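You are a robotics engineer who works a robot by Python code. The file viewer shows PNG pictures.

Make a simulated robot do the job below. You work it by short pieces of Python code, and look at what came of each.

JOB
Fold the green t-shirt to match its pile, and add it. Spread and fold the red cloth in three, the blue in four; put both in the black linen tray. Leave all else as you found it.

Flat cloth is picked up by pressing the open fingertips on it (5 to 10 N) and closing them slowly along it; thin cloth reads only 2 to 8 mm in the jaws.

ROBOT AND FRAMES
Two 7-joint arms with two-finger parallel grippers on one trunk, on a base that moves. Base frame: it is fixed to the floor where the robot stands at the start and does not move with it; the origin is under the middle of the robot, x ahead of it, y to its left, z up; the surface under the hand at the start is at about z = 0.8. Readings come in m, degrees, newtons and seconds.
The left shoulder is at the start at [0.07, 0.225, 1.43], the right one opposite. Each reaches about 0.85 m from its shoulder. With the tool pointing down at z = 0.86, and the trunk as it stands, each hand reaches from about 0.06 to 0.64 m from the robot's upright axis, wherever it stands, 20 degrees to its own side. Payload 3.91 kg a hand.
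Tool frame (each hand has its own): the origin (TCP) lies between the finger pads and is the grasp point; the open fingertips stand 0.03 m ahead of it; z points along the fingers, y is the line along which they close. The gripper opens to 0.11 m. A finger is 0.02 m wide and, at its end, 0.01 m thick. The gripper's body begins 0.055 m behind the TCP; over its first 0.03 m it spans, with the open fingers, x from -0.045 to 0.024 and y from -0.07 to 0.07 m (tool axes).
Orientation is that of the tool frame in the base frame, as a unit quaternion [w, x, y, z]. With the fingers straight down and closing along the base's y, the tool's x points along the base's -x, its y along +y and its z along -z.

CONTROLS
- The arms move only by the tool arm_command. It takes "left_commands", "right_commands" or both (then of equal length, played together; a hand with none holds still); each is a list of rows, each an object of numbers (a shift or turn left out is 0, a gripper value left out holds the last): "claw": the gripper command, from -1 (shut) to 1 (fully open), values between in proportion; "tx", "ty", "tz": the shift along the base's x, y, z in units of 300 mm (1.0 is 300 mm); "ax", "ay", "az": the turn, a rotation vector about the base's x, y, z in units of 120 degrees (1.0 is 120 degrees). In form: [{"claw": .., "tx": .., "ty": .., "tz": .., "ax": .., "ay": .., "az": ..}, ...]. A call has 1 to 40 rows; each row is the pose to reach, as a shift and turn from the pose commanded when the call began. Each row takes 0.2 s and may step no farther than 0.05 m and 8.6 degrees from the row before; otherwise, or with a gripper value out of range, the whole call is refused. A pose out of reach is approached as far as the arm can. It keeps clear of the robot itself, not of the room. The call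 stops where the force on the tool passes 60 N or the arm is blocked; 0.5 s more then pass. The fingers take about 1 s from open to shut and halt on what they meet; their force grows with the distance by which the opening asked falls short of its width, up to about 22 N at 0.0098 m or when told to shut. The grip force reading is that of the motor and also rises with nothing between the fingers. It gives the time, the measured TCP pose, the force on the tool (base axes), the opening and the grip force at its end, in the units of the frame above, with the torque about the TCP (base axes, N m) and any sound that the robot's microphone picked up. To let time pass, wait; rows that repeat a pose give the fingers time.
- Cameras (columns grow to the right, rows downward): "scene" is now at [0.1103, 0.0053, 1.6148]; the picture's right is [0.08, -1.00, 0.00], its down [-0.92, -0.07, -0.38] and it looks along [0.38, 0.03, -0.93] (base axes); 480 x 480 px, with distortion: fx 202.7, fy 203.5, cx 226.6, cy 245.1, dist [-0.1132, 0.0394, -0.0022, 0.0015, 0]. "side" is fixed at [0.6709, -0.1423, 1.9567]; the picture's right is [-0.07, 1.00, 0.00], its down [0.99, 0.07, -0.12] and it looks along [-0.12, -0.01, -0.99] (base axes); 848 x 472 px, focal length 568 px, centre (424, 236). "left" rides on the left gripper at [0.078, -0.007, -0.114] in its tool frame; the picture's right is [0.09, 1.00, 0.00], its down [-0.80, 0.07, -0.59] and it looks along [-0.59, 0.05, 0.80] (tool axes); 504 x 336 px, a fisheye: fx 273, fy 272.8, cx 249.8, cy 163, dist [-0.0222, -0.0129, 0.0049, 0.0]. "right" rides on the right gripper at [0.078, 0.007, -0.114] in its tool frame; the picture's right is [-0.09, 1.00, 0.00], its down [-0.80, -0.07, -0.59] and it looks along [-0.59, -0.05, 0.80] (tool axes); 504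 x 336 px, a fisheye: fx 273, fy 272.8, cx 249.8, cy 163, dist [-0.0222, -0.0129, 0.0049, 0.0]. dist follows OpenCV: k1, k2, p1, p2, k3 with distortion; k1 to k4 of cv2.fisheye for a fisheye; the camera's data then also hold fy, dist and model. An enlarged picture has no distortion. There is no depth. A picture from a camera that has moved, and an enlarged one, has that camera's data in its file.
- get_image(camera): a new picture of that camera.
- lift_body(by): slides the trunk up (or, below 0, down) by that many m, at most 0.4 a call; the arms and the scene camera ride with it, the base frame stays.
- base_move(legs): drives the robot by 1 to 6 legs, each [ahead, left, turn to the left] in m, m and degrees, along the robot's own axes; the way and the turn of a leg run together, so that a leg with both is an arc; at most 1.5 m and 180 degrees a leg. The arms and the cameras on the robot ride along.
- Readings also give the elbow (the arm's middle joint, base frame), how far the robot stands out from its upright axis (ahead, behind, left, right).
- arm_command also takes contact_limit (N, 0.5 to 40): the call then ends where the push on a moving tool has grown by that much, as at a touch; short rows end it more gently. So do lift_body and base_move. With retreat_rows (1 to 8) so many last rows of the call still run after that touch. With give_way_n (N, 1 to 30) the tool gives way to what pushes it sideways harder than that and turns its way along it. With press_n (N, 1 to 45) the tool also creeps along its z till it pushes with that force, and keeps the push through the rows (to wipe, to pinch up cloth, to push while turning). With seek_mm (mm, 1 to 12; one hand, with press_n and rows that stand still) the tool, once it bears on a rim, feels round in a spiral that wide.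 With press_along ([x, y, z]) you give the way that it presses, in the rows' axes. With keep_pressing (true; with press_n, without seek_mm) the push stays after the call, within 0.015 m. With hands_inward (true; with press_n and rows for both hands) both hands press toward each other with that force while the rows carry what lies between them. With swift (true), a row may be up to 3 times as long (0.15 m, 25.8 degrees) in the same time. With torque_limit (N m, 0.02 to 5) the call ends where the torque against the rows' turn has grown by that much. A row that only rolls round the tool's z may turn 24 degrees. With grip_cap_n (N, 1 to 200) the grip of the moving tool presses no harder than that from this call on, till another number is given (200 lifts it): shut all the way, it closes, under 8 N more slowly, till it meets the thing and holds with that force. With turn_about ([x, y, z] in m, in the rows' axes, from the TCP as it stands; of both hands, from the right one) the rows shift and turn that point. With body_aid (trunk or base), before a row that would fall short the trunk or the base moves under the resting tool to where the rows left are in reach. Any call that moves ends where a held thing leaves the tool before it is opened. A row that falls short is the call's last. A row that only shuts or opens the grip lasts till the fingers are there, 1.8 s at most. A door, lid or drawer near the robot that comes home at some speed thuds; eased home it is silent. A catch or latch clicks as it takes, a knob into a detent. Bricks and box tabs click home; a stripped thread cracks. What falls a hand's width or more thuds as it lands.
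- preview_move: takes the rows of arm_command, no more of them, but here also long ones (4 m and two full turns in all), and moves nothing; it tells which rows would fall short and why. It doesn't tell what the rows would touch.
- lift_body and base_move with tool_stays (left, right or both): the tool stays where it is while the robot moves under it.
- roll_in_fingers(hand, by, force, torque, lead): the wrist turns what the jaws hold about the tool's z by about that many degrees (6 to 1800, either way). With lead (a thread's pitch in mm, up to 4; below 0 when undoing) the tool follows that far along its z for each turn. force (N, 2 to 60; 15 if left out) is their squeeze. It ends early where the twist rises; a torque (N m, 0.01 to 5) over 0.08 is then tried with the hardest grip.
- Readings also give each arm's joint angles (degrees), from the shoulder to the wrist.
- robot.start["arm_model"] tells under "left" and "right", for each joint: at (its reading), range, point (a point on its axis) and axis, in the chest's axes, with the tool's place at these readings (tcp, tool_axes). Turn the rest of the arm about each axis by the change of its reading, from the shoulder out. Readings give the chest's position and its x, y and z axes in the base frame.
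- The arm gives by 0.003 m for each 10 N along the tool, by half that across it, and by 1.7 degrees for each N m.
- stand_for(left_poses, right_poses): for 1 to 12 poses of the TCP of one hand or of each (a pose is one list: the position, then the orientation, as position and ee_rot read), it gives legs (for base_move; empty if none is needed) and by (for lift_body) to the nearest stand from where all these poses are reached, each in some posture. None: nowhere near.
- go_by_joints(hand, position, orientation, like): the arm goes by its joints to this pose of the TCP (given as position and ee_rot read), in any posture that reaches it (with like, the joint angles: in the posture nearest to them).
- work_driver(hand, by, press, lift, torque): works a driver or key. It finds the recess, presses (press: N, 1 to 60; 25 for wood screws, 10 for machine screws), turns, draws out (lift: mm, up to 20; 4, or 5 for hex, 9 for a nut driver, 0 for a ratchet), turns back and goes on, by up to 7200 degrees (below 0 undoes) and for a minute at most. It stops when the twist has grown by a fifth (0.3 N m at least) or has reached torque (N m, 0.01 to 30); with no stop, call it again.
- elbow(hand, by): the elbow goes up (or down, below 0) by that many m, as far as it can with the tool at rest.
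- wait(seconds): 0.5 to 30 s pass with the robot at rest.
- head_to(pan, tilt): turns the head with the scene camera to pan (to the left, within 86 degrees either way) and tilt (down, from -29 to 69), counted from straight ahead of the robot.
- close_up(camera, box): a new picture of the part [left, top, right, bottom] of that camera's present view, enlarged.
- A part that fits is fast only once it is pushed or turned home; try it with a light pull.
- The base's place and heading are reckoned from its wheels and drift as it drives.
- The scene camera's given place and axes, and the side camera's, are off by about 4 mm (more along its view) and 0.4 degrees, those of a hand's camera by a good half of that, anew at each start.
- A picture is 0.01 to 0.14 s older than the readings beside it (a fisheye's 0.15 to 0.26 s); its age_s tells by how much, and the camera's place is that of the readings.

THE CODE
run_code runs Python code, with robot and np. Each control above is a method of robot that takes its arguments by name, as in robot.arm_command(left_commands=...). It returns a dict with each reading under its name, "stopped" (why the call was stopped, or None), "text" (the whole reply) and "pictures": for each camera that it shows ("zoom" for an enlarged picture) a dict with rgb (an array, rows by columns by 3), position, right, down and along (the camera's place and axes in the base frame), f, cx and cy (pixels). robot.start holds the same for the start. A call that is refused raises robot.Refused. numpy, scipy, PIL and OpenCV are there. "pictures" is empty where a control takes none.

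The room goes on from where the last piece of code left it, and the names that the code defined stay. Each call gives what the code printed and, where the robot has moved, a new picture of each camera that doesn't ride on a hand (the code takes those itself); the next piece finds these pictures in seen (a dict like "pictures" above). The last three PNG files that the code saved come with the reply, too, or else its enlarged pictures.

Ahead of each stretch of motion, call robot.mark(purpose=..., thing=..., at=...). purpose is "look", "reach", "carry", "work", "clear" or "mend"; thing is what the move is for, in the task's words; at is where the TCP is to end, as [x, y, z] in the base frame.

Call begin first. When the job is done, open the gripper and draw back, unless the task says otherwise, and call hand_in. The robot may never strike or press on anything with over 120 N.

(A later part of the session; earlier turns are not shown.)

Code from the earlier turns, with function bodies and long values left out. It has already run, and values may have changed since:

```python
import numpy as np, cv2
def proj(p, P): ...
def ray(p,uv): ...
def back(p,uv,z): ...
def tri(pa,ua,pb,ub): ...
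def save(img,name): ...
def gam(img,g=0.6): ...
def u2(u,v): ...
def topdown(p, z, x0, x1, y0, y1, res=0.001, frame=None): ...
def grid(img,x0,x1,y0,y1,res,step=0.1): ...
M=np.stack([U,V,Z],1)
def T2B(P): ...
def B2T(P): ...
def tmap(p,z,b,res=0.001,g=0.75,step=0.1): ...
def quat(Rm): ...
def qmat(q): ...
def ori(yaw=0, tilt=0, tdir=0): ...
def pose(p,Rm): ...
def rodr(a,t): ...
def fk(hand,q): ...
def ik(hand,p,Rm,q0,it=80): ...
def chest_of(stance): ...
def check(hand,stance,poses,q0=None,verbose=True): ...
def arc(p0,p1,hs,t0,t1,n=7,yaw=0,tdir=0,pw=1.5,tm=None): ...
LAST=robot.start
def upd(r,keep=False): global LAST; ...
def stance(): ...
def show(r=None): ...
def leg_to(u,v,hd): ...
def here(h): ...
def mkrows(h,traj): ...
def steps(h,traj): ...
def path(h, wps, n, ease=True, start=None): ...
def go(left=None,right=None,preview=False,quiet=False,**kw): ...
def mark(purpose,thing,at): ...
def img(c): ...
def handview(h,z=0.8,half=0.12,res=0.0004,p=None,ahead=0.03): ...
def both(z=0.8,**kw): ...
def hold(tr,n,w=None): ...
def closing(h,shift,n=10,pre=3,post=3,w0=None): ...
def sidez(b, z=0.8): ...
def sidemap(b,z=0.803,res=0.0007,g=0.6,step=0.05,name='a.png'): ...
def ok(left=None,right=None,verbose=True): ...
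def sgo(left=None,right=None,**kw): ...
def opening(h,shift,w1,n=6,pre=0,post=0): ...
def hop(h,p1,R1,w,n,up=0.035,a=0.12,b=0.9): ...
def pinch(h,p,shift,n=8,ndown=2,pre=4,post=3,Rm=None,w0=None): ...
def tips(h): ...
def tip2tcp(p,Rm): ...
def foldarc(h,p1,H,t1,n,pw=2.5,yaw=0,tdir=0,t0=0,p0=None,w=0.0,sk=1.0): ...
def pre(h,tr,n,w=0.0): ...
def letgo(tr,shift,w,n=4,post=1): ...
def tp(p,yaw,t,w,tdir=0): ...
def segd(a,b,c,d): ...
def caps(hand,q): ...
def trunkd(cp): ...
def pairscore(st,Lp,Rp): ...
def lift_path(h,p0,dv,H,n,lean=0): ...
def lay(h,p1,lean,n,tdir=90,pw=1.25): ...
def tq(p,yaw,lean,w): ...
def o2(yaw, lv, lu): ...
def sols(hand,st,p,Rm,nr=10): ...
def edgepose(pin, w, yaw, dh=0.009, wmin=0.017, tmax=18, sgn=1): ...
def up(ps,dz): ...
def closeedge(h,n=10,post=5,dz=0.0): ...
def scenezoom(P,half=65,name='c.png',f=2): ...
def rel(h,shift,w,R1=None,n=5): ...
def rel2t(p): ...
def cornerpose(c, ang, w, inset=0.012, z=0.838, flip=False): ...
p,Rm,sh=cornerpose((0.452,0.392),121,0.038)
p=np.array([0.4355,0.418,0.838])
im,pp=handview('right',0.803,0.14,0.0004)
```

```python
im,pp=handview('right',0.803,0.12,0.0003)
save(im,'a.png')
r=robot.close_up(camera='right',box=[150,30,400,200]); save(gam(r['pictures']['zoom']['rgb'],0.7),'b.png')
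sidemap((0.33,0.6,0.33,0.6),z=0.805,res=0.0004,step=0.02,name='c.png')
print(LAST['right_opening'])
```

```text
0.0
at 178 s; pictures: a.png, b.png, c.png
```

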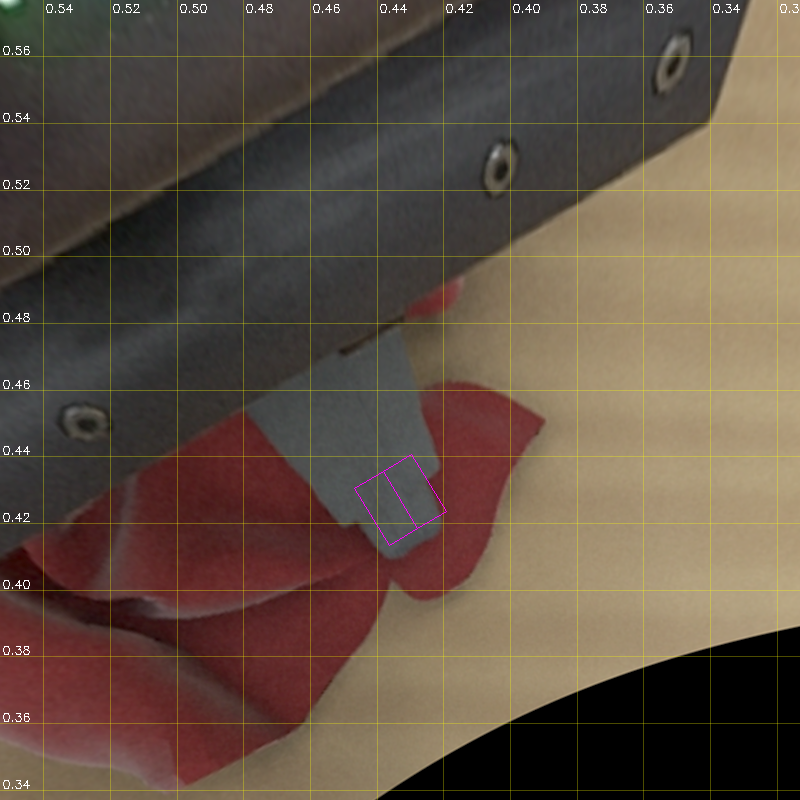

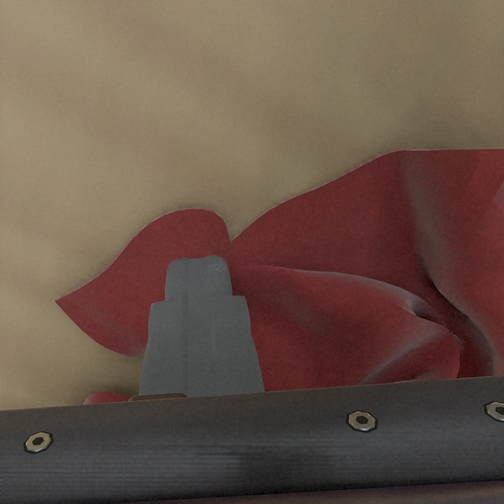

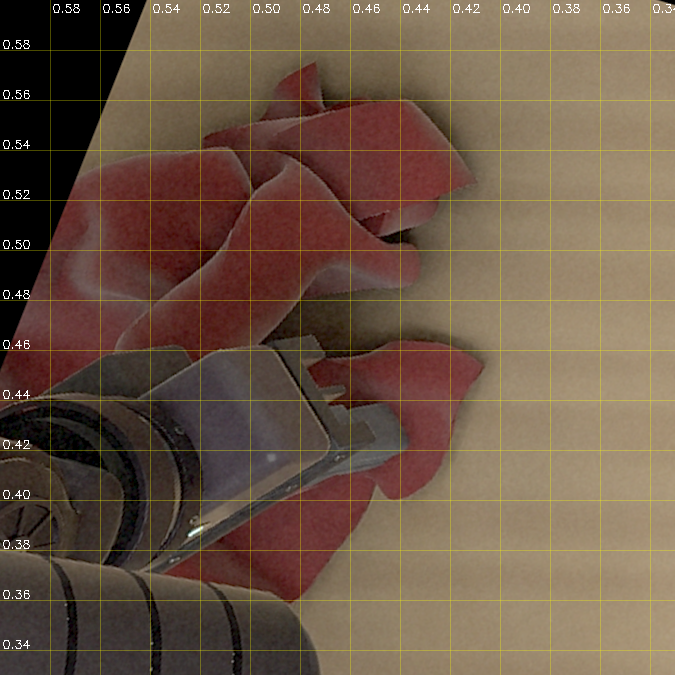

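```python
c=np.array([0.431,0.418,0.838]); Y=-86
tr=path('right',[((0.428,0.428,0.862),ori(22),0.0),((0.431,0.418,0.868),ori(-45),0.03),((0.431,0.418,0.858),ori(Y),0.076)],19)
tr+= [((0.431,0.418,0.85),ori(Y),0.076)]
tr=[(np.array(a),b,c_) for a,b,c_ in tr]
print(steps('right',tr))
mark('mend','red cloth corner',c)
r=sgo(right=tr)
im,pp=handview('right',0.803,0.12,0.0003,ahead=0); save(im,'a.png')
```

```text
(np.float64(0.0144), np.float64(7.93))
t 181.9 stopped: None stance [0.093 0.323 0.769 1.415]
  left [0.5263 0.5981 1.1007] z [-0. -0. -1.] y [ 0.49  0.87 -0.  ] open 0.0518 gf 0.1 F [ 2.5 -0.3 -0.3] q [ 106   56 -120  111  -71    3  113] el [0.33 0.79 1.46]
  right [0.4305 0.4179 0.8475] z [-0. -0. -1.] y [ 1.    0.07 -0.  ] open 0.0759 gf 0.1 F [ 0.5 -0.3  1.4] q [ 11  -3 -50  70 -33 -78 169] el [0.24 0.14 1.12]
right joints allow a turn about the tool's z of: [40.0, -350.0]
at 182 s; pictures: scene, side, a.png
```

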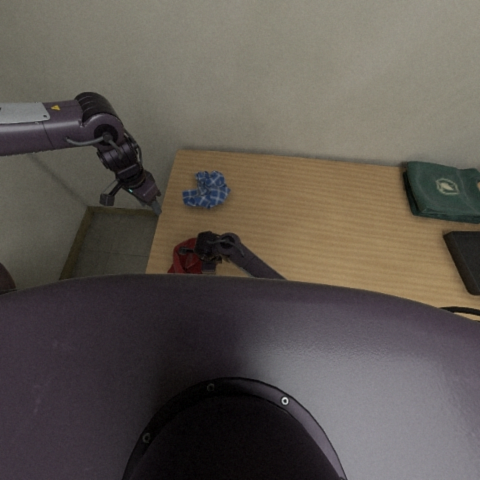

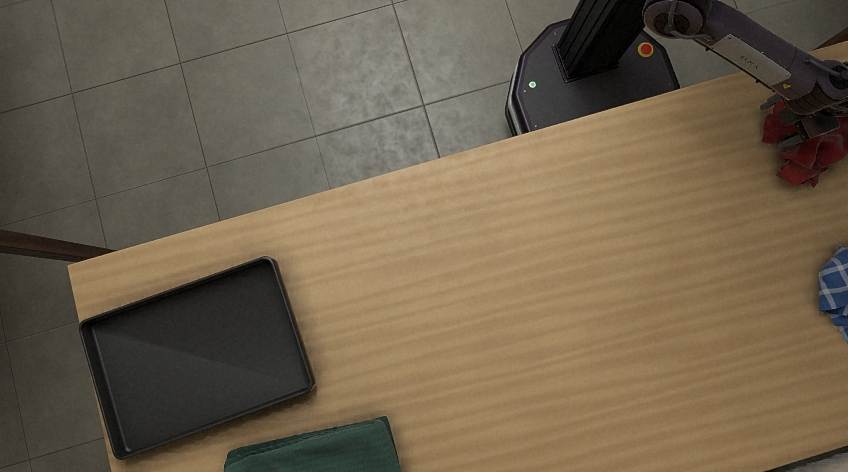

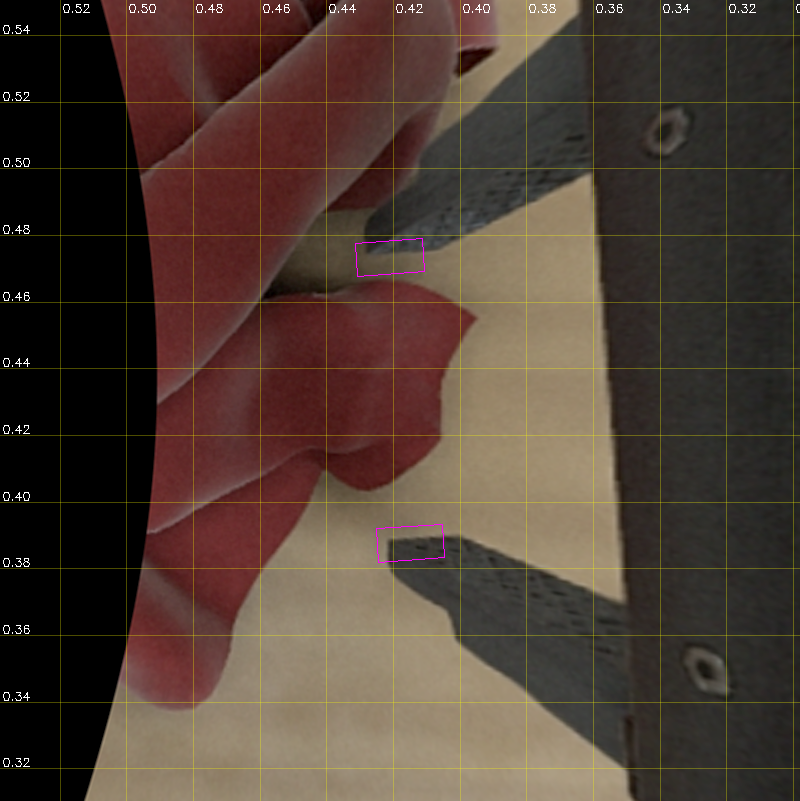

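```python
mark('mend','red cloth corner',(0.435,0.42,0.831))
r=sgo(right=pinch('right',(0.435,0.420,0.835),(0,0,0),n=10,ndown=2,pre=3,post=3),press_n=6)
im,pp=handview('right',0.803,0.12,0.0003,ahead=0); save(gam(pp['rgb'],0.7),'a.png')
```

```text
right off the last row by 0.0048
t 188.7 stopped: None stance [0.093 0.323 0.769 1.415]
  left [0.5261 0.5976 1.1009] z [-0. -0. -1.] y [ 0.49  0.87 -0.  ] open 0.0518 gf 0.1 F [ 1.3  0.2 -0.1] q [ 106   56 -120  111  -71    3  113] el [0.33 0.79 1.46]
  right [0.4348 0.4205 0.8302] z [-0. -0. -1.] y [ 1.    0.07 -0.  ] open 0.0046 gf 15.3 F [ 0.5 -0.8  7.1] q [ 13  -4 -52  65 -30 -74 167] el [0.25 0.14 1.13]
right joints allow a turn about the tool's z of: [30.0, -310.0]
at 189 s; pictures: scene, side, a.png
```

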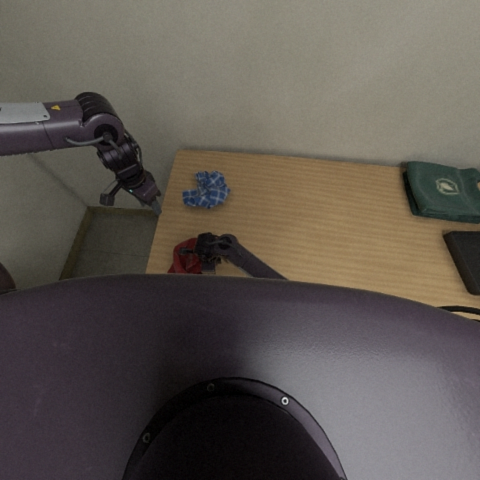

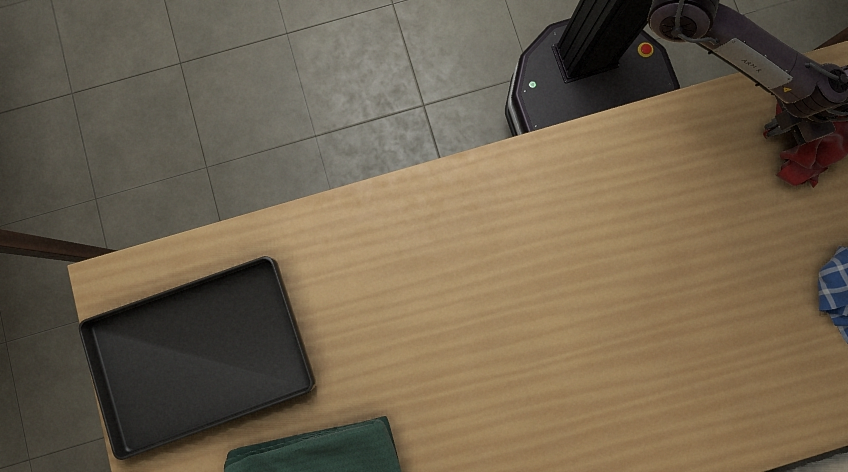

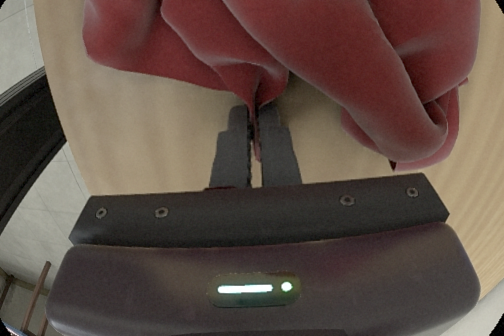

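```python
mark('work','red cloth',(0.56,0.10,1.14))
tr=path('right',[((0.45,0.39,0.93),None,0.0),((0.50,0.28,1.08),None,0.0),((0.56,0.10,1.14),ori(-88),0.0)],20)
r=sgo(right=tr)
sidemap((0.28,0.95,-0.1,0.65),z=0.81,res=0.0009,name='a.png')
save(gam(img('left')['rgb'],0.7),'b.png'); save(gam(img('right')['rgb'],0.7),'c.png')
```

```text
right hand would fall short: row 11, 12, 13, 14, 15, 16, 17, 18, 19, 20 (row 11: joint 6 at its end (1 is at the shoulder); short by 0.008 m and 0.0 degrees; another posture of the arm reaches the last pose; with body_aid the robot looks for a place from which the rows are in reach)
Traceback (most recent call last):
  File "code74", line 3, in <module>
    r=sgo(right=tr)
  File "code21", line 17, in sgo
    if not ok(left,right): raise RuntimeError('preview not clean')
                           ^^^^^^^^^^^^^^^^^^^^^^^^^^^^^^^^^^^^^^^
RuntimeError: preview not clean
at 189 s; pictures: scene, side
```

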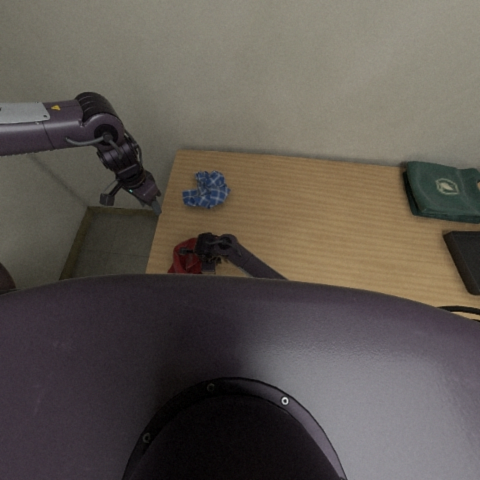

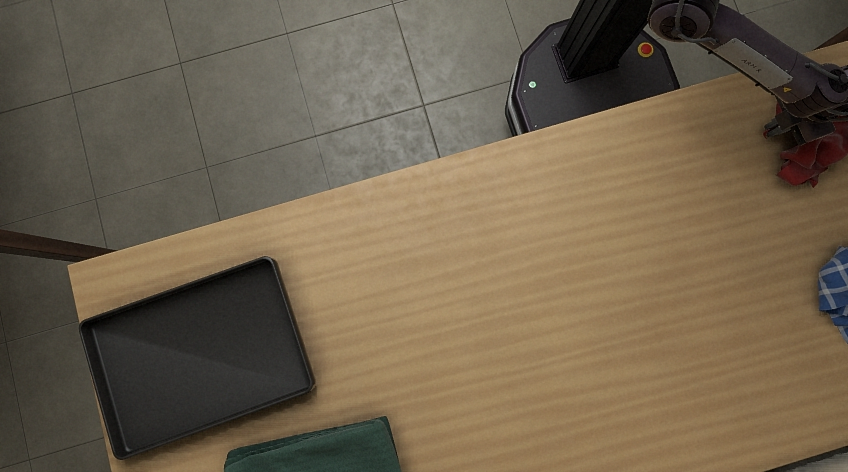

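```python
for R1,R2,R3 in [(ori(-84,5,45),ori(-80,22,45),ori(-75,35,45)),(ori(-80,5,30),ori(-65,20,30),ori(-50,30,30)),(ori(-75),ori(-45),ori(-20))]:
    tr=path('right',[((0.45,0.39,0.93),R1,0.0),((0.50,0.28,1.08),R2,0.0),((0.56,0.10,1.14),R3,0.0)],20)
    print(ok(right=tr))
```

```text
right hand would fall short: row 12 (row 12: the arm would meet the robot's body; short by 0.019 m and 2.0 degrees; another posture of the arm reaches the last pose; with body_aid the robot looks for a place from which the rows are in reach)
False
right hand would fall short: row 14, 19, 20 (row 14: the arm would meet the robot's body; short by 0.018 m and 2.0 degrees; another posture of the arm reaches the last pose; with body_aid the robot looks for a place from which the rows are in reach)
False
right hand would fall short: row 11, 12, 13, 14, 15, 16, 17, 18, 19, 20 (row 11: joint 6 at its end (1 is at the shoulder); short by 0.007 m and 1.0 degrees; another posture of the arm reaches the last pose; with body_aid the robot looks for a place from which the rows are in reach)
False
at 189 s; pictures: scene, side
```

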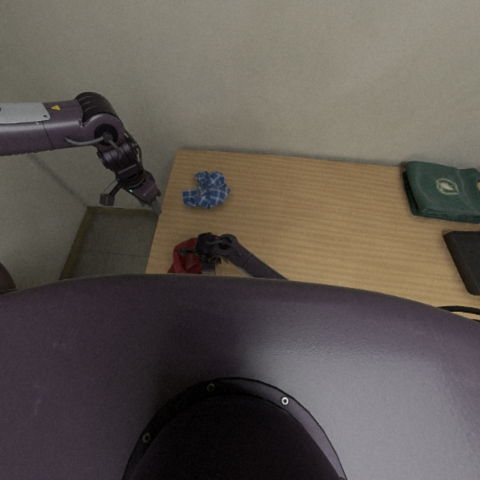

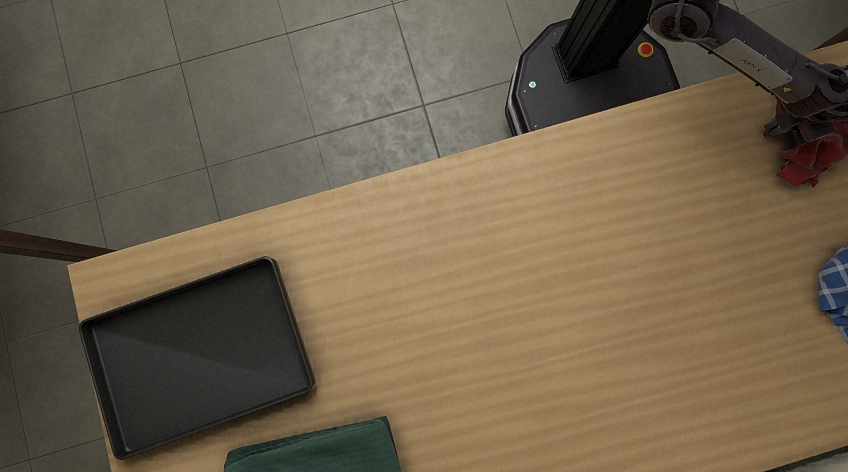

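```python
res=[]
for (P2,P3) in [((0.54,0.29,1.05),(0.62,0.10,1.13)),((0.56,0.30,1.03),(0.64,0.10,1.10))]:
  for yaw3 in (-86,-60):
    for t,td in ((25,0),(35,20),(35,60),(45,45)):
        tr=path('right',[((0.46,0.39,0.92),ori(-86+(yaw3+86)*0.15,t*0.2,td),0.0),(P2,ori(-86+(yaw3+86)*0.6,t*0.7,td),0.0),(P3,ori(yaw3,t,td),0.0)],20)
        g=ok(right=tr,verbose=False); print(P3,yaw3,t,td,g)
```

```text
(0.62, 0.1, 1.13) -86 25 0 True
(0.62, 0.1, 1.13) -86 35 20 False
(0.62, 0.1, 1.13) -86 35 60 False
(0.62, 0.1, 1.13) -86 45 45 False
(0.62, 0.1, 1.13) -60 25 0 True
(0.62, 0.1, 1.13) -60 35 20 False
(0.62, 0.1, 1.13) -60 35 60 False
(0.62, 0.1, 1.13) -60 45 45 False
(0.64, 0.1, 1.1) -86 25 0 True
(0.64, 0.1, 1.1) -86 35 20 False
(0.64, 0.1, 1.1) -86 35 60 False
(0.64, 0.1, 1.1) -86 45 45 True
(0.64, 0.1, 1.1) -60 25 0 True
(0.64, 0.1, 1.1) -60 35 20 False
(0.64, 0.1, 1.1) -60 35 60 False
(0.64, 0.1, 1.1) -60 45 45 True
at 189 s; pictures: scene, side
```

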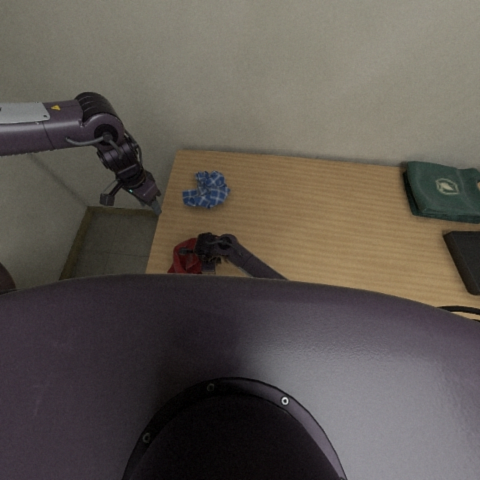

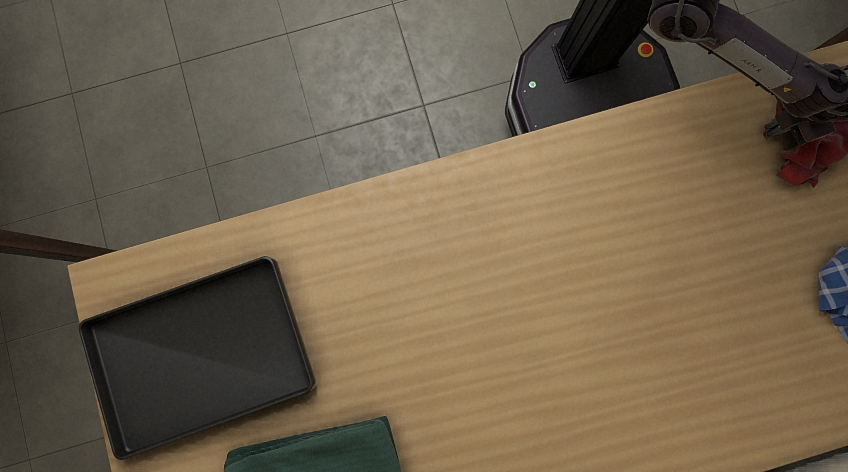

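```python
mark('work','red cloth',(0.62,0.10,1.13))
tr=path('right',[((0.46,0.39,0.92),ori(-86,5,0),0.0),((0.54,0.29,1.05),ori(-86,17.5,0),0.0),((0.62,0.10,1.13),ori(-86,25,0),0.0)],20)
r=sgo(right=tr)
sidemap((0.28,0.95,-0.1,0.65),z=0.81,res=0.0009,name='a.png')
save(gam(img('left')['rgb'],0.7),'b.png'); save(gam(img('right')['rgb'],0.7),'c.png')
```

```text
t 193.3 stopped: None stance [0.093 0.323 0.769 1.416]
  left [0.5262 0.5979 1.1007] z [-0. -0. -1.] y [ 0.49  0.87 -0.  ] open 0.0518 gf 0.0 F [ 1.9 -0.4  0.1] q [ 106   56 -120  111  -71    3  113] el [0.33 0.79 1.46]
  right [0.62   0.0993 1.1279] z [ 0.42  0.   -0.91] y [0.91 0.07 0.42] open 0.0046 gf 14.4 F [ 0.4 -0.6 -0.2] q [  9  -7  10 115 -27 -99 101] el [0.23 0.14 1.12]
right joints allow a turn about the tool's z of: [130.0, -20.0]
at 195 s; pictures: scene, side, a.png, b.png, c.png
```

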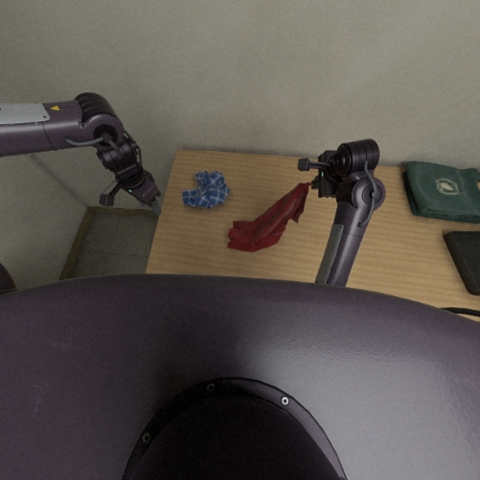

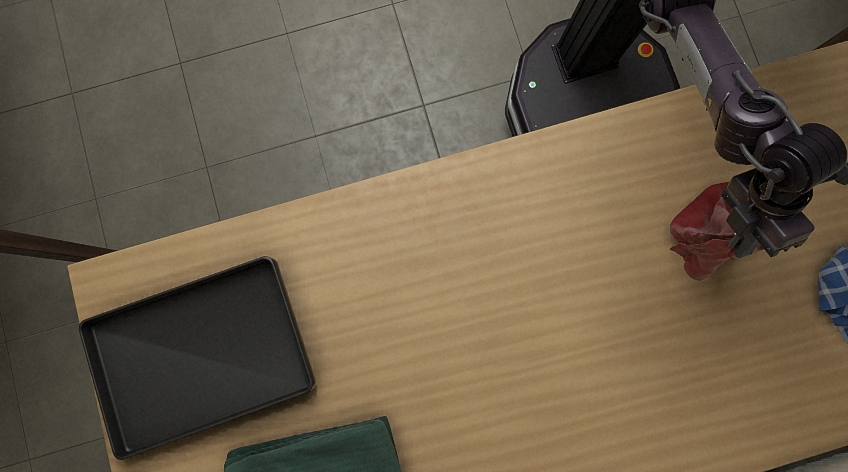

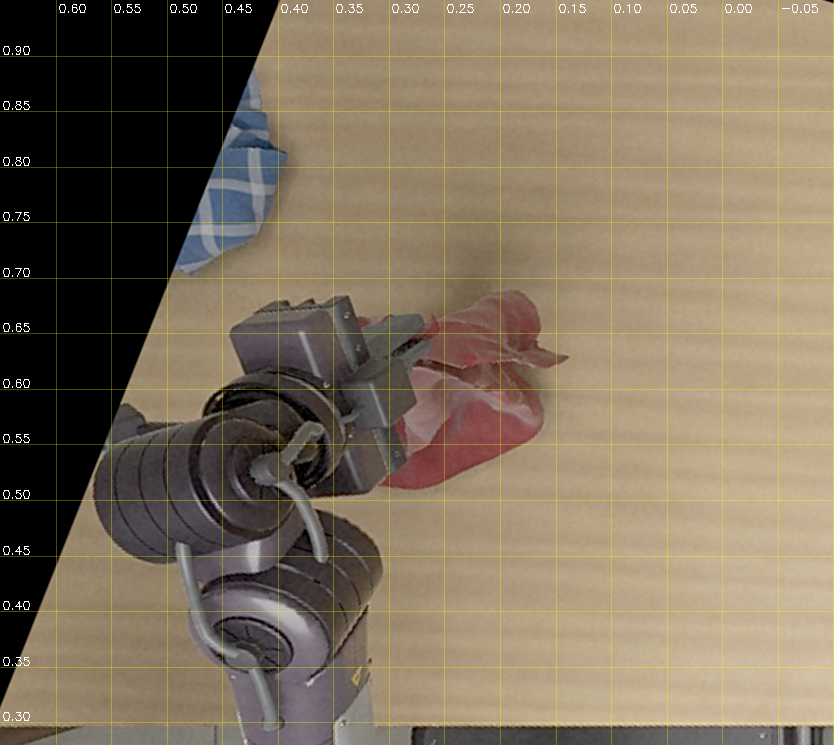

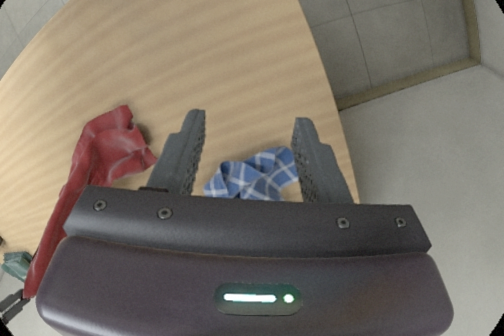

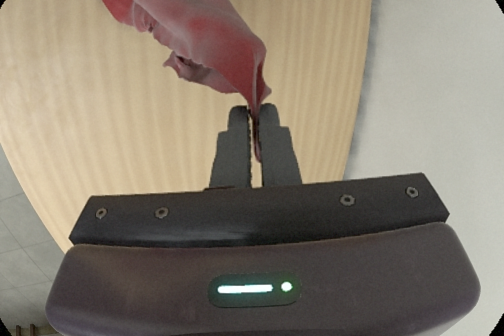

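```python
r=robot.close_up(camera='scene',box=[215,165,325,275]); save(gam(r['pictures']['zoom']['rgb'],0.6),'a.png'); Z1=r['pictures']['zoom']
r=robot.close_up(camera='side',box=[650,165,790,295]); save(gam(r['pictures']['zoom']['rgb'],0.6),'b.png'); Z2=r['pictures']['zoom']
r=robot.close_up(camera='right',box=[90,0,300,130]); save(gam(r['pictures']['zoom']['rgb'],0.7),'c.png'); Z3=r['pictures']['zoom']
```

```text
at 195 s; pictures: a.png, b.png, c.png
```

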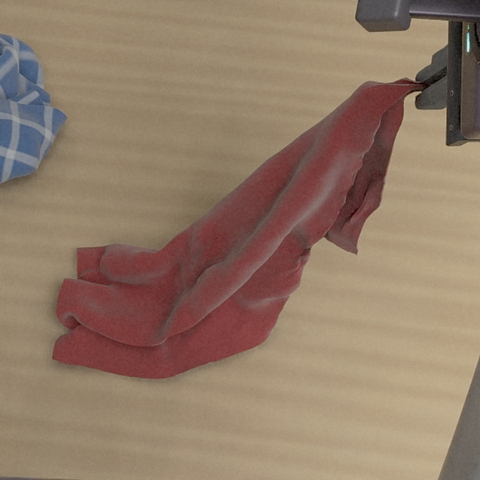

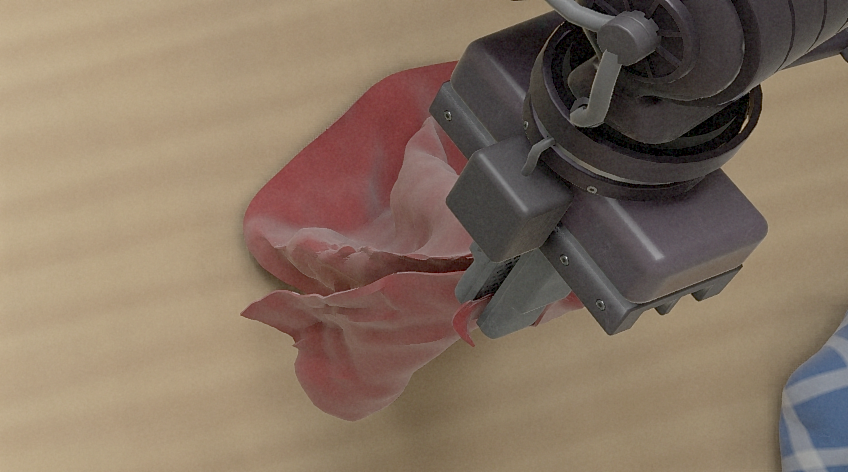

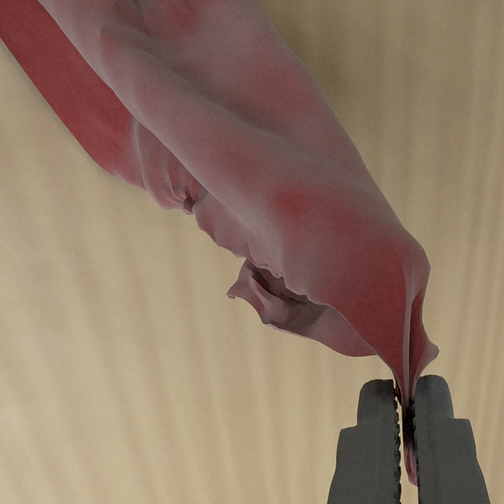

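```python
for a,b in (((Z1,(357,253)),(Z2,(241,315))),((Z1,(357,253)),(Z3,(227,295))),((Z2,(241,315)),(Z3,(227,295)))):
    P,e=tri(a[0],a[1],b[0],b[1]); print(B2T(P),e)
for uv in ((78,248),(53,358),(65,280),(170,378),(265,342)):
    print(uv,B2T(back(Z1,uv,0.805)))
print(tips('right'))
```

```text
[0.6077 0.0914 0.9179] 0.013984894211762872
[0.6064 0.0902 0.9093] 0.009589309296125777
[0.61   0.0968 0.9152] 0.006771921130437133
(78, 248) [0.6466 0.3413 0.805 ]
(53, 358) [0.5198 0.3569 0.805 ]
(65, 280) [0.6078 0.3519 0.805 ]
(170, 378) [0.5087 0.2394 0.805 ]
(265, 342) [0.5558 0.1452 0.805 ]
[0.6327 0.1    1.1028]
at 195 s; pictures: none, as the robot has not moved
```

```python
def dens(pl,n=200):
    pl=np.array(pl,float); s=np.r_[0,np.cumsum(np.linalg.norm(np.diff(pl,axis=0),axis=1))]; t=np.linspace(0,s[-1],n)
    return np.c_[np.interp(t,s,pl[:,0]),np.interp(t,s,pl[:,1])]
def match(pa,pts,pb,pl,ref=None):
    off=np.zeros(2); offa=np.zeros(2)
    if ref is not None:
        offa=proj(pa,ref[0])-np.array(ref[1]); off=proj(pb,ref[0])-np.array(ref[2])
    D=dens(pl)+off; out=[]
    for q in pts:
        c=[tri(pa,np.array(q)+offa,pb,d) for d in D]; k=int(np.argmin([x[1] for x in c])); out.append(B2T(c[k][0])); print(q,D[k].round(0),out[-1].round(3),round(c[k][1],4))
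    return out
Bp=T2B([0.608,0.093,0.914])
print('short edge'); match(Z1,[(360,235),(378,208),(383,180),(390,160),(402,120)],Z2,[(241,315),(275,291),(330,295),(400,272),(470,270)],(Bp,(357,253),(241,315)))
print('long edge from B'); match(Z1,[(340,246),(325,238)],Z2,[(241,315),(270,328),(295,340),(293,365),(320,405),(355,420)],(Bp,(357,253),(241,315)))
print('near long edge'); match(Z1,[(380,125),(360,175),(340,215),(310,250),(300,283),(280,312),(265,342)],Z3,[(375,355),(330,308),(280,280),(240,255),(200,225),(185,210),(150,200),(105,172),(50,95),(0,35)],(Bp,(357,253),(227,295)));
```

```text
short edge
(360, 235) [279. 285.] [0.603 0.103 0.953] 0.0
(378, 208) [311. 287.] [0.608 0.1   0.99 ] 0.0001
(383, 180) [374. 269.] [0.607 0.111 1.031] 0.0001
(390, 160) [409. 264.] [0.608 0.114 1.055] 0.0001
(402, 120) [457. 262.] [0.615 0.116 1.091] 0.0053
long edge from B
(340, 246) [254. 319.] [0.617 0.106 0.908] 0.0
(325, 238) [280. 331.] [0.627 0.119 0.904] 0.0
near long edge
(380, 125) [331. 312.] [0.618 0.131 1.083] 0.0
(360, 175) [282. 284.] [0.618 0.125 1.02 ] 0.0
(340, 215) [243. 260.] [0.612 0.125 0.969] 0.0001
(310, 250) [157. 206.] [0.58  0.149 0.96 ] 0.0
(300, 283) [191. 217.] [0.601 0.131 0.862] 0.0001
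(280, 312) [118. 183.] [0.566 0.152 0.866] 0.0001
(265, 342) [106. 174.] [0.559 0.153 0.808] 0.0
at 195 s; pictures: none, as the robot has not moved
```

```python
Rp=here('right')
Bt=np.array([0.608,0.095,0.922])
for st in [(0.15,0.0,0,1.415),(0.15,-0.08,0,1.415),(0.1,-0.05,0,1.415),(0.2,0.0,0,1.415),(0.15,0.0,0,1.5)]:
    out=[]
    for az,t in ((25,55),(40,55),(50,55),(40,70),(40,40)):
        Rm=ori(az,t,az); zt=(M.T@Rm)[:,2]
        out.append(round(pairscore(st,(Bt-0.005*zt,Rm),Rp),3))
    print(st,out)
```

```text
(0.15, 0.0, 0, 1.415) [np.float64(0.093), np.float64(0.051), np.float64(0.05), np.float64(0.061), np.float64(0.037)]
(0.15, -0.08, 0, 1.415) [np.float64(0.095), np.float64(0.043), np.float64(0.048), np.float64(0.051), np.float64(0.044)]
(0.1, -0.05, 0, 1.415) [np.float64(0.096), np.float64(0.07), np.float64(0.059), np.float64(0.075), np.float64(0.051)]
(0.2, 0.0, 0, 1.415) [np.float64(0.042), np.float64(0.049), np.float64(0.049), np.float64(0.051), np.float64(0.031)]
(0.15, 0.0, 0, 1.5) [np.float64(0.079), np.float64(0.06), np.float64(0.05), np.float64(0.069), np.float64(0.038)]
at 195 s; pictures: none, as the robot has not moved
```

```python
st=(0.11,0.04,0,1.415); out=[]
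for az,t in ((25,55),(40,55),(50,55),(40,70),(40,40)):
    Rm=ori(az,t,az); zt=(M.T@Rm)[:,2]
    out.append(round(pairscore(st,(Bt-0.005*zt,Rm),Rp),3))
print(out)
if min(out[:2])>0.03:
    leg=leg_to(0.11,0.045,0); print(leg)
    mark('reach','red cloth second corner',(0.608,0.095,0.922))
    r=robot.base_move(legs=[leg],tool_stays='right'); upd(r); show(r); print(r['text'][-400:])
    r=robot.close_up(camera='scene',box=[130,140,270,280]); save(gam(r['pictures']['zoom']['rgb'],0.6),'a.png'); Z1=r['pictures']['zoom']
    r=robot.close_up(camera='side',box=[650,165,790,295]); save(gam(r['pictures']['zoom']['rgb'],0.6),'b.png'); Z2=r['pictures']['zoom']
    save(gam(img('right')['rgb'],0.7),'c.png')
```

```text
[np.float64(0.083), np.float64(0.063), np.float64(0.056), np.float64(0.077), np.float64(0.044)]
[0.015395279160481877, -0.27812734416334406, -0.7685590887581917]
t 201.6 stopped: None stance [ 0.108  0.051 -0.431  1.415]
  left [0.5474 0.3183 1.1004] z [-0. -0. -1.] y [ 0.5   0.86 -0.  ] open 0.0518 gf 0.2 F [1.3 0.2 1. ] q [ 106   56 -120  111  -71    3  113] el [0.36 0.52 1.46]
  right [0.6207 0.1043 1.1273] z [ 0.42 -0.   -0.91] y [0.9  0.07 0.42] open 0.0046 gf 14.5 F [ 1.6 -1.2 -2. ] q [  25   -4  -40   98  -17 -100  143] el [ 0.32 -0.14  1.15]
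r_force: 14.5
right_joint angles: [25.0, -3.8, -40.0, 97.8, -17.2, -100.4, 142.6]
right_elbow: [0.347, -0.022, 1.152]
trunk travel left (down, up): [-0.911, 0.029]
robot x, y, heading: [0.0834, 0.0853, 19.7]
stands out: [0.54, 0.26, 0.54, 0.28]
chest position: [0.089, 0.0913, 1.4154]
chest axes: [[0.9401, 0.341, -0.004], [-0.341, 0.9401, -0.0019], [0.0031, 0.0032, 1.0]]
head pan, tilt: [4.4, 67.6]
at 202 s; pictures: scene, side, a.png, b.png, c.png
```

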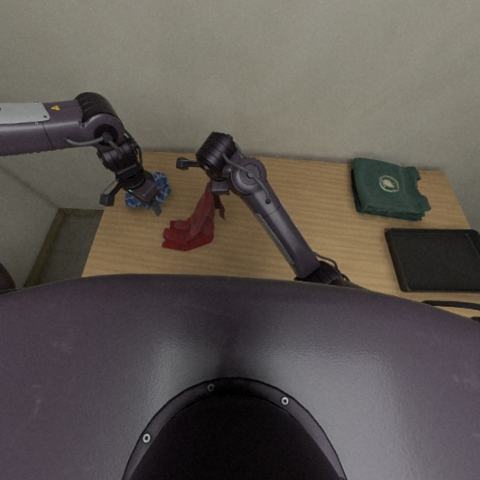

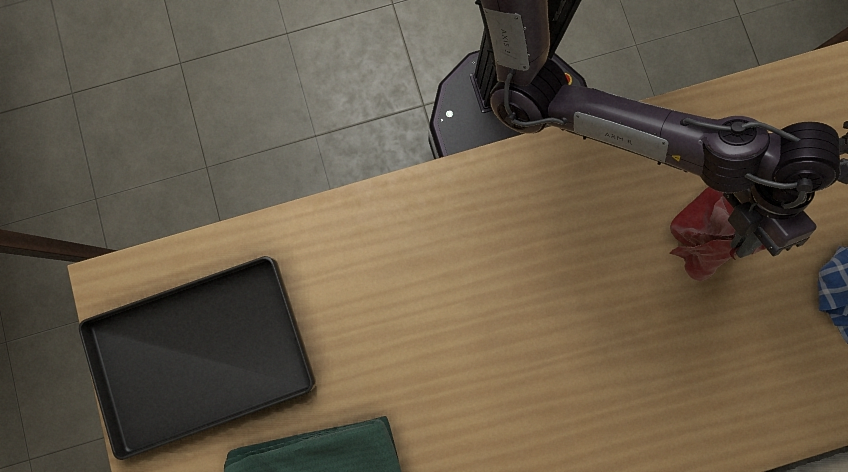

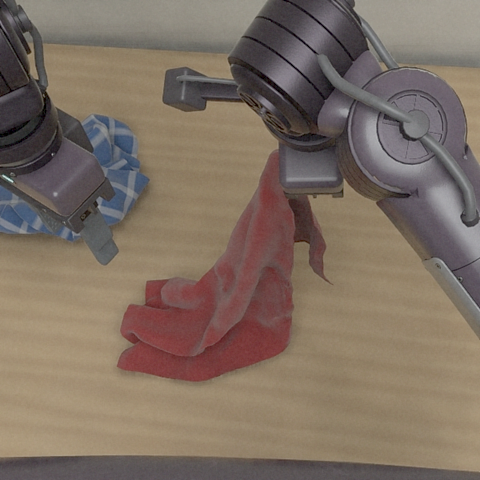

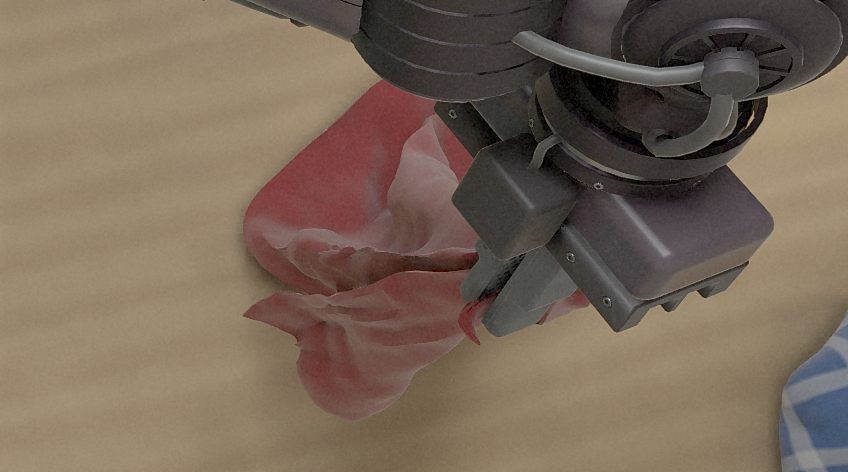

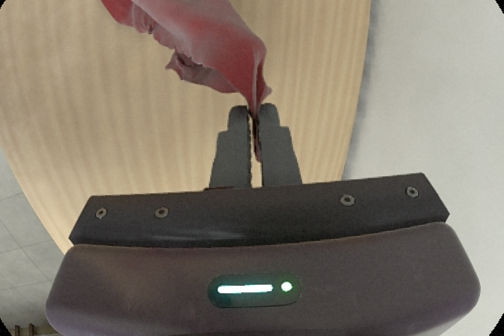

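```python
for a,b in (((Z1,(333,285)),(Z2,(243,315))),):
    P,e=tri(a[0],a[1],b[0],b[1]); print(B2T(P),e)
az,t=40,66
Rg=ori(az,t,az); zt=(M.T@Rg)[:,2]
tipg=np.array([0.626,0.118,0.922]); Pg=tipg-0.03*zt; Ppre=Pg-0.07*zt
print(Pg,Ppre)
for W1,R1 in [((0.50,0.24,1.0),ori(-5,35,-5)),((0.52,0.22,0.98),ori(0,45,0)),((0.48,0.25,1.0),ori(-10,40,-20))]:
    tr=path('left',[(W1,R1,0.045),(Ppre,Rg,0.04)],22)
    tr2=tr+[(Ppre+(Pg-Ppre)*i/4,Rg,0.04) for i in range(1,5)]
    print(W1,ok(left=tr2))
```

```text
[0.6084 0.0934 0.9073] 0.018658226303716857
[0.605  0.1004 0.9342] [0.556  0.0593 0.9627]
(0.5, 0.24, 1.0) True
(0.52, 0.22, 0.98) True
left hand would fall short: row 19, 20, 21, 22, 23, 24, 25, 26 (row 19: the arm would meet the robot's body; short by 0.011 m and 3.0 degrees; another posture of the arm reaches the last pose; with body_aid the robot looks for a place from which the rows are in reach)
(0.48, 0.25, 1.0) False
at 202 s; pictures: scene, side
```

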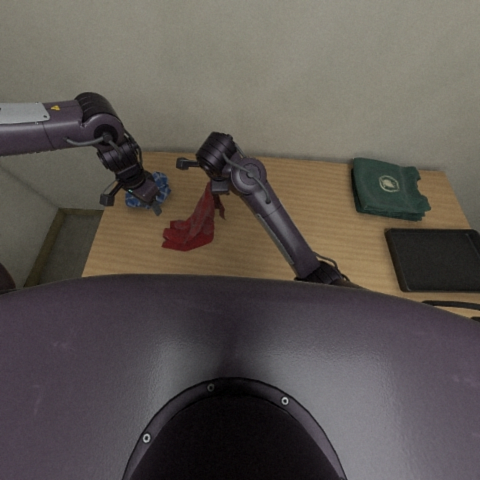

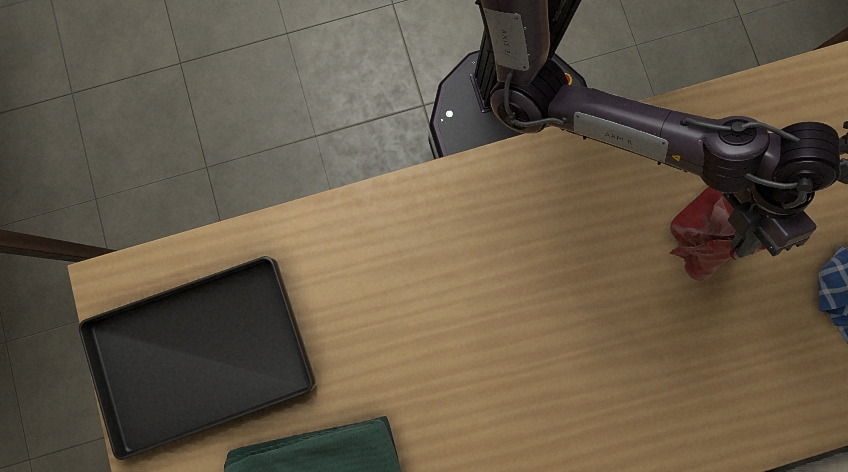

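```python
tr=path('left',[((0.50,0.24,1.0),ori(-5,35,-5),0.045),((0.52,0.12,0.972),ori(22,56,22),0.042),(Ppre,Rg,0.04)],22)
if not ok(left=tr): tr=path('left',[((0.50,0.24,1.0),ori(-5,35,-5),0.045),(Ppre,Rg,0.04)],22); print('fallback')
mark('reach','red cloth second corner',Pg)
r=sgo(left=tr)
PL=img('left'); im=gam(PL['rgb'],0.7).copy()
def dot(im,p,P,c=(0,255,0)):
    q=proj(p,T2B(P)); cv2.circle(im,(int(round(q[0])),int(round(q[1]))),2,c,1)
dot(im,PL,(0.608,0.096,0.914)); dot(im,PL,tipg,(255,0,255))
save(cv2.resize(im,None,fx=2,fy=2),'a.png')
r=robot.close_up(camera='side',box=[630,145,790,295]); save(gam(r['pictures']['zoom']['rgb'],0.6),'b.png'); Z2=r['pictures']['zoom']
save(gam(img('right')['rgb'],0.7),'c.png')
```

```text
t 207.1 stopped: None stance [ 0.108  0.052 -0.431  1.416]
  left [0.5554 0.0575 0.963 ] z [ 0.69  0.59 -0.41] y [-0.65  0.76  0.  ] open 0.0395 gf 0.1 F [-0.7 -3.   0.6] q [  48    1 -111   73   10 -110  124] el [0.4  0.26 1.21]
  right [0.6206 0.1025 1.1276] z [ 0.42  0.   -0.91] y [0.9  0.07 0.42] open 0.0046 gf 14.6 F [ 0.5 -1.2 -1.6] q [  25   -4  -40   98  -17 -100  143] el [ 0.32 -0.14  1.15]
left joints allow a turn about the tool's z of: [110.0, -80.0]
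at 207 s; pictures: scene, side, a.png, b.png, c.png
```

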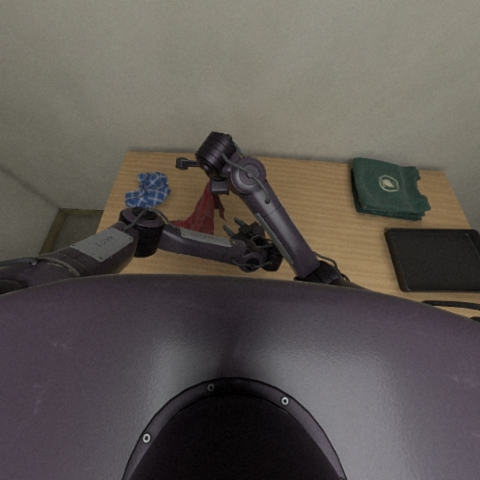

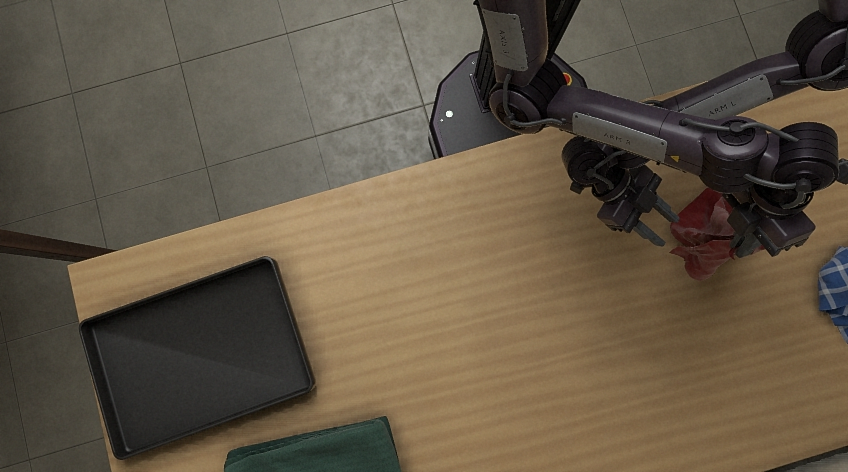

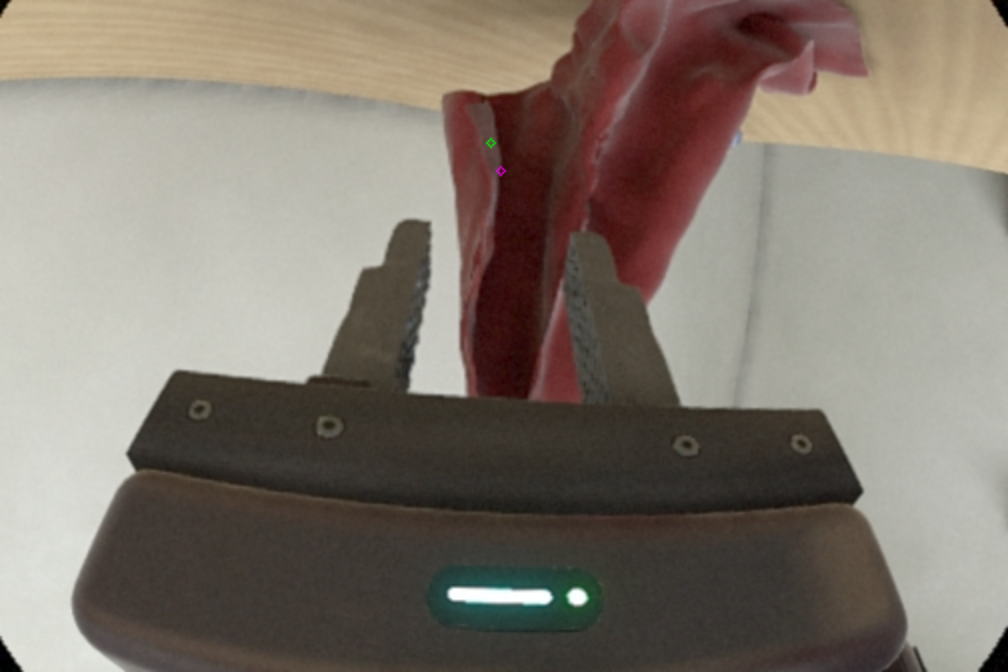

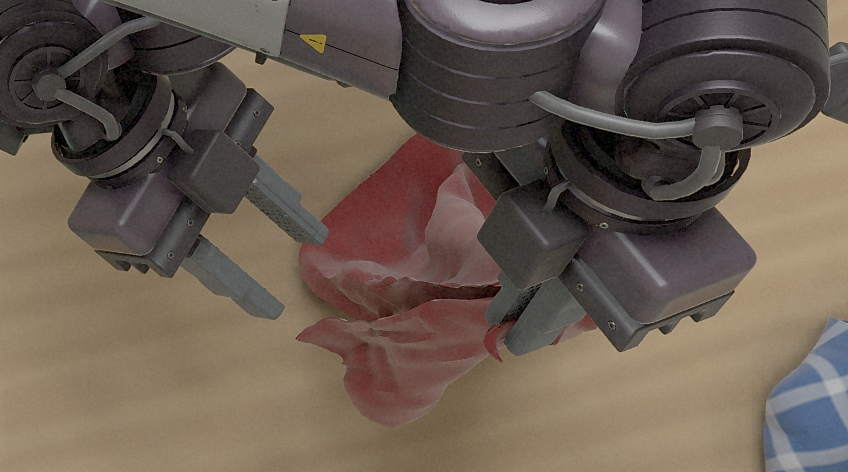

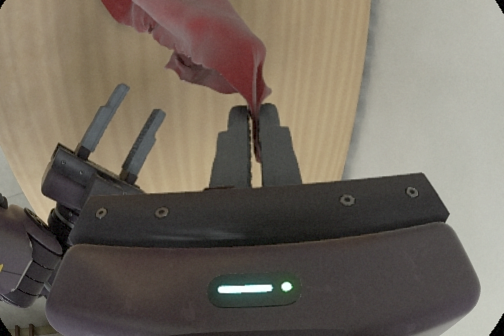

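```python
r=robot.close_up(camera='left',box=[200,20,320,140]); ZL=r['pictures']['zoom']; save(gam(ZL['rgb'],0.6),'a.png')
PR=img('right')
for uv in ((234,53),(244,50.5)):
    P,e=tri(PL,uv,Z2,(295,339)); print(B2T(P),e)
    P,e=tri(PL,uv,PR,(164.5,66.5)); print(B2T(P),e)
# offset of the side camera at the left fingertips
c,Rm=B2T(LAST['left_position']),M.T@qmat(LAST['left_ee_rot'])
for s in (-1,1): print(proj(Z2,T2B(c+Rm@np.array([0,s*0.025,0.03]))), proj(PR,T2B(c+Rm@np.array([0,s*0.025,0.03]))))
```

```text
[0.6176 0.0975 0.9013] 0.009224985339041673
[0.6134 0.0926 0.9   ] 0.0065180571445314
[0.6162 0.1021 0.8972] 0.0030451785055233493
[0.611  0.0952 0.8986] 0.0010599864641315001
[242.6948 314.9265] [160.0372 113.569 ]
[287.4573 241.8545] [124.9167  88.8508]
at 207 s; pictures: a.png
```

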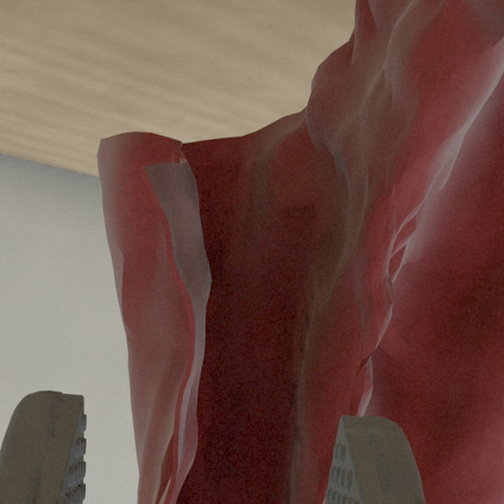

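```python
P,e=tri(ZL,(146,167),Z2,(295-34.5,339+6)); print(B2T(P),e); T1=B2T(P)
P,e=tri(ZL,(146,167),PR,(164.5,67.5)); print(B2T(P),e); T2=B2T(P)
P,e=tri(ZL,(182,146),Z2,(343-34.5,362+6)); print('bottom edge',B2T(P),e)
T=(T1+T2)/2
Rt=M.T@Rg
print('tip in tool',Rt.T@(T-Pg))
match(ZL,[(165,215),(178,275),(194,330),(188,400),(175,480)],Z2,np.array([(295,339),(325,317),(375,321),(435,300),(500,296)])-[34.5,-6]);
```

```text
[0.6114 0.0833 0.9015] 0.005380445712872955
[0.613  0.0915 0.9003] 0.006093419008897119
bottom edge [0.6332 0.1105 0.8902] 0.004245284609027627
tip in tool [ 0.0316 -0.0146  0.011 ]
(165, 215) [278. 332.] [0.608 0.089 0.91 ] 0.0001
(178, 275) [288. 325.] [0.606 0.092 0.921] 0.0002
(194, 330) [308. 324.] [0.608 0.099 0.931] 0.0001
(188, 400) [324. 326.] [0.611 0.101 0.944] 0.0001
(175, 480) [340. 327.] [0.614 0.102 0.961] 0.0001
at 207 s; pictures: none, as the robot has not moved
```

```python
tipg=np.array([0.629,0.111,0.906]); Pg=tipg-0.03*zt
tr=path('left',[(Pg-0.04*zt,Rg,0.036),(Pg,Rg,0.034)],7)
tr+=[(Pg,Rg,0.034*(1-i/4)) for i in range(1,5)]+[(Pg,Rg,0.0)]*2
mark('reach','red cloth second corner',Pg)
r=sgo(left=tr)
PL=img('left'); save(cv2.resize(gam(PL['rgb'],0.7),None,fx=2,fy=2),'a.png')
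r=robot.close_up(camera='side',box=[630,165,770,295]); save(gam(r['pictures']['zoom']['rgb'],0.6),'b.png')
r=robot.close_up(camera='right',box=[90,0,300,150]); save(gam(r['pictures']['zoom']['rgb'],0.7),'c.png')
```

```text
t 210.8 stopped: None stance [ 0.108  0.052 -0.431  1.416]
  left [0.608  0.0916 0.9188] z [ 0.7   0.59 -0.41] y [-0.65  0.76  0.  ] open 0.0021 gf 22.2 F [-0.3 -4.3 -0.3] q [  46    1 -110   60   10  -98  123] el [0.39 0.26 1.2 ]
  right [0.6206 0.1029 1.1275] z [ 0.42  0.   -0.91] y [0.9  0.07 0.42] open 0.0046 gf 14.6 F [ 0.6 -1.5 -1.3] q [  25   -4  -40   98  -17 -100  143] el [ 0.32 -0.14  1.15]
left joints allow a turn about the tool's z of: [190.0, -100.0]
at 211 s; pictures: scene, side, a.png, b.png, c.png
```

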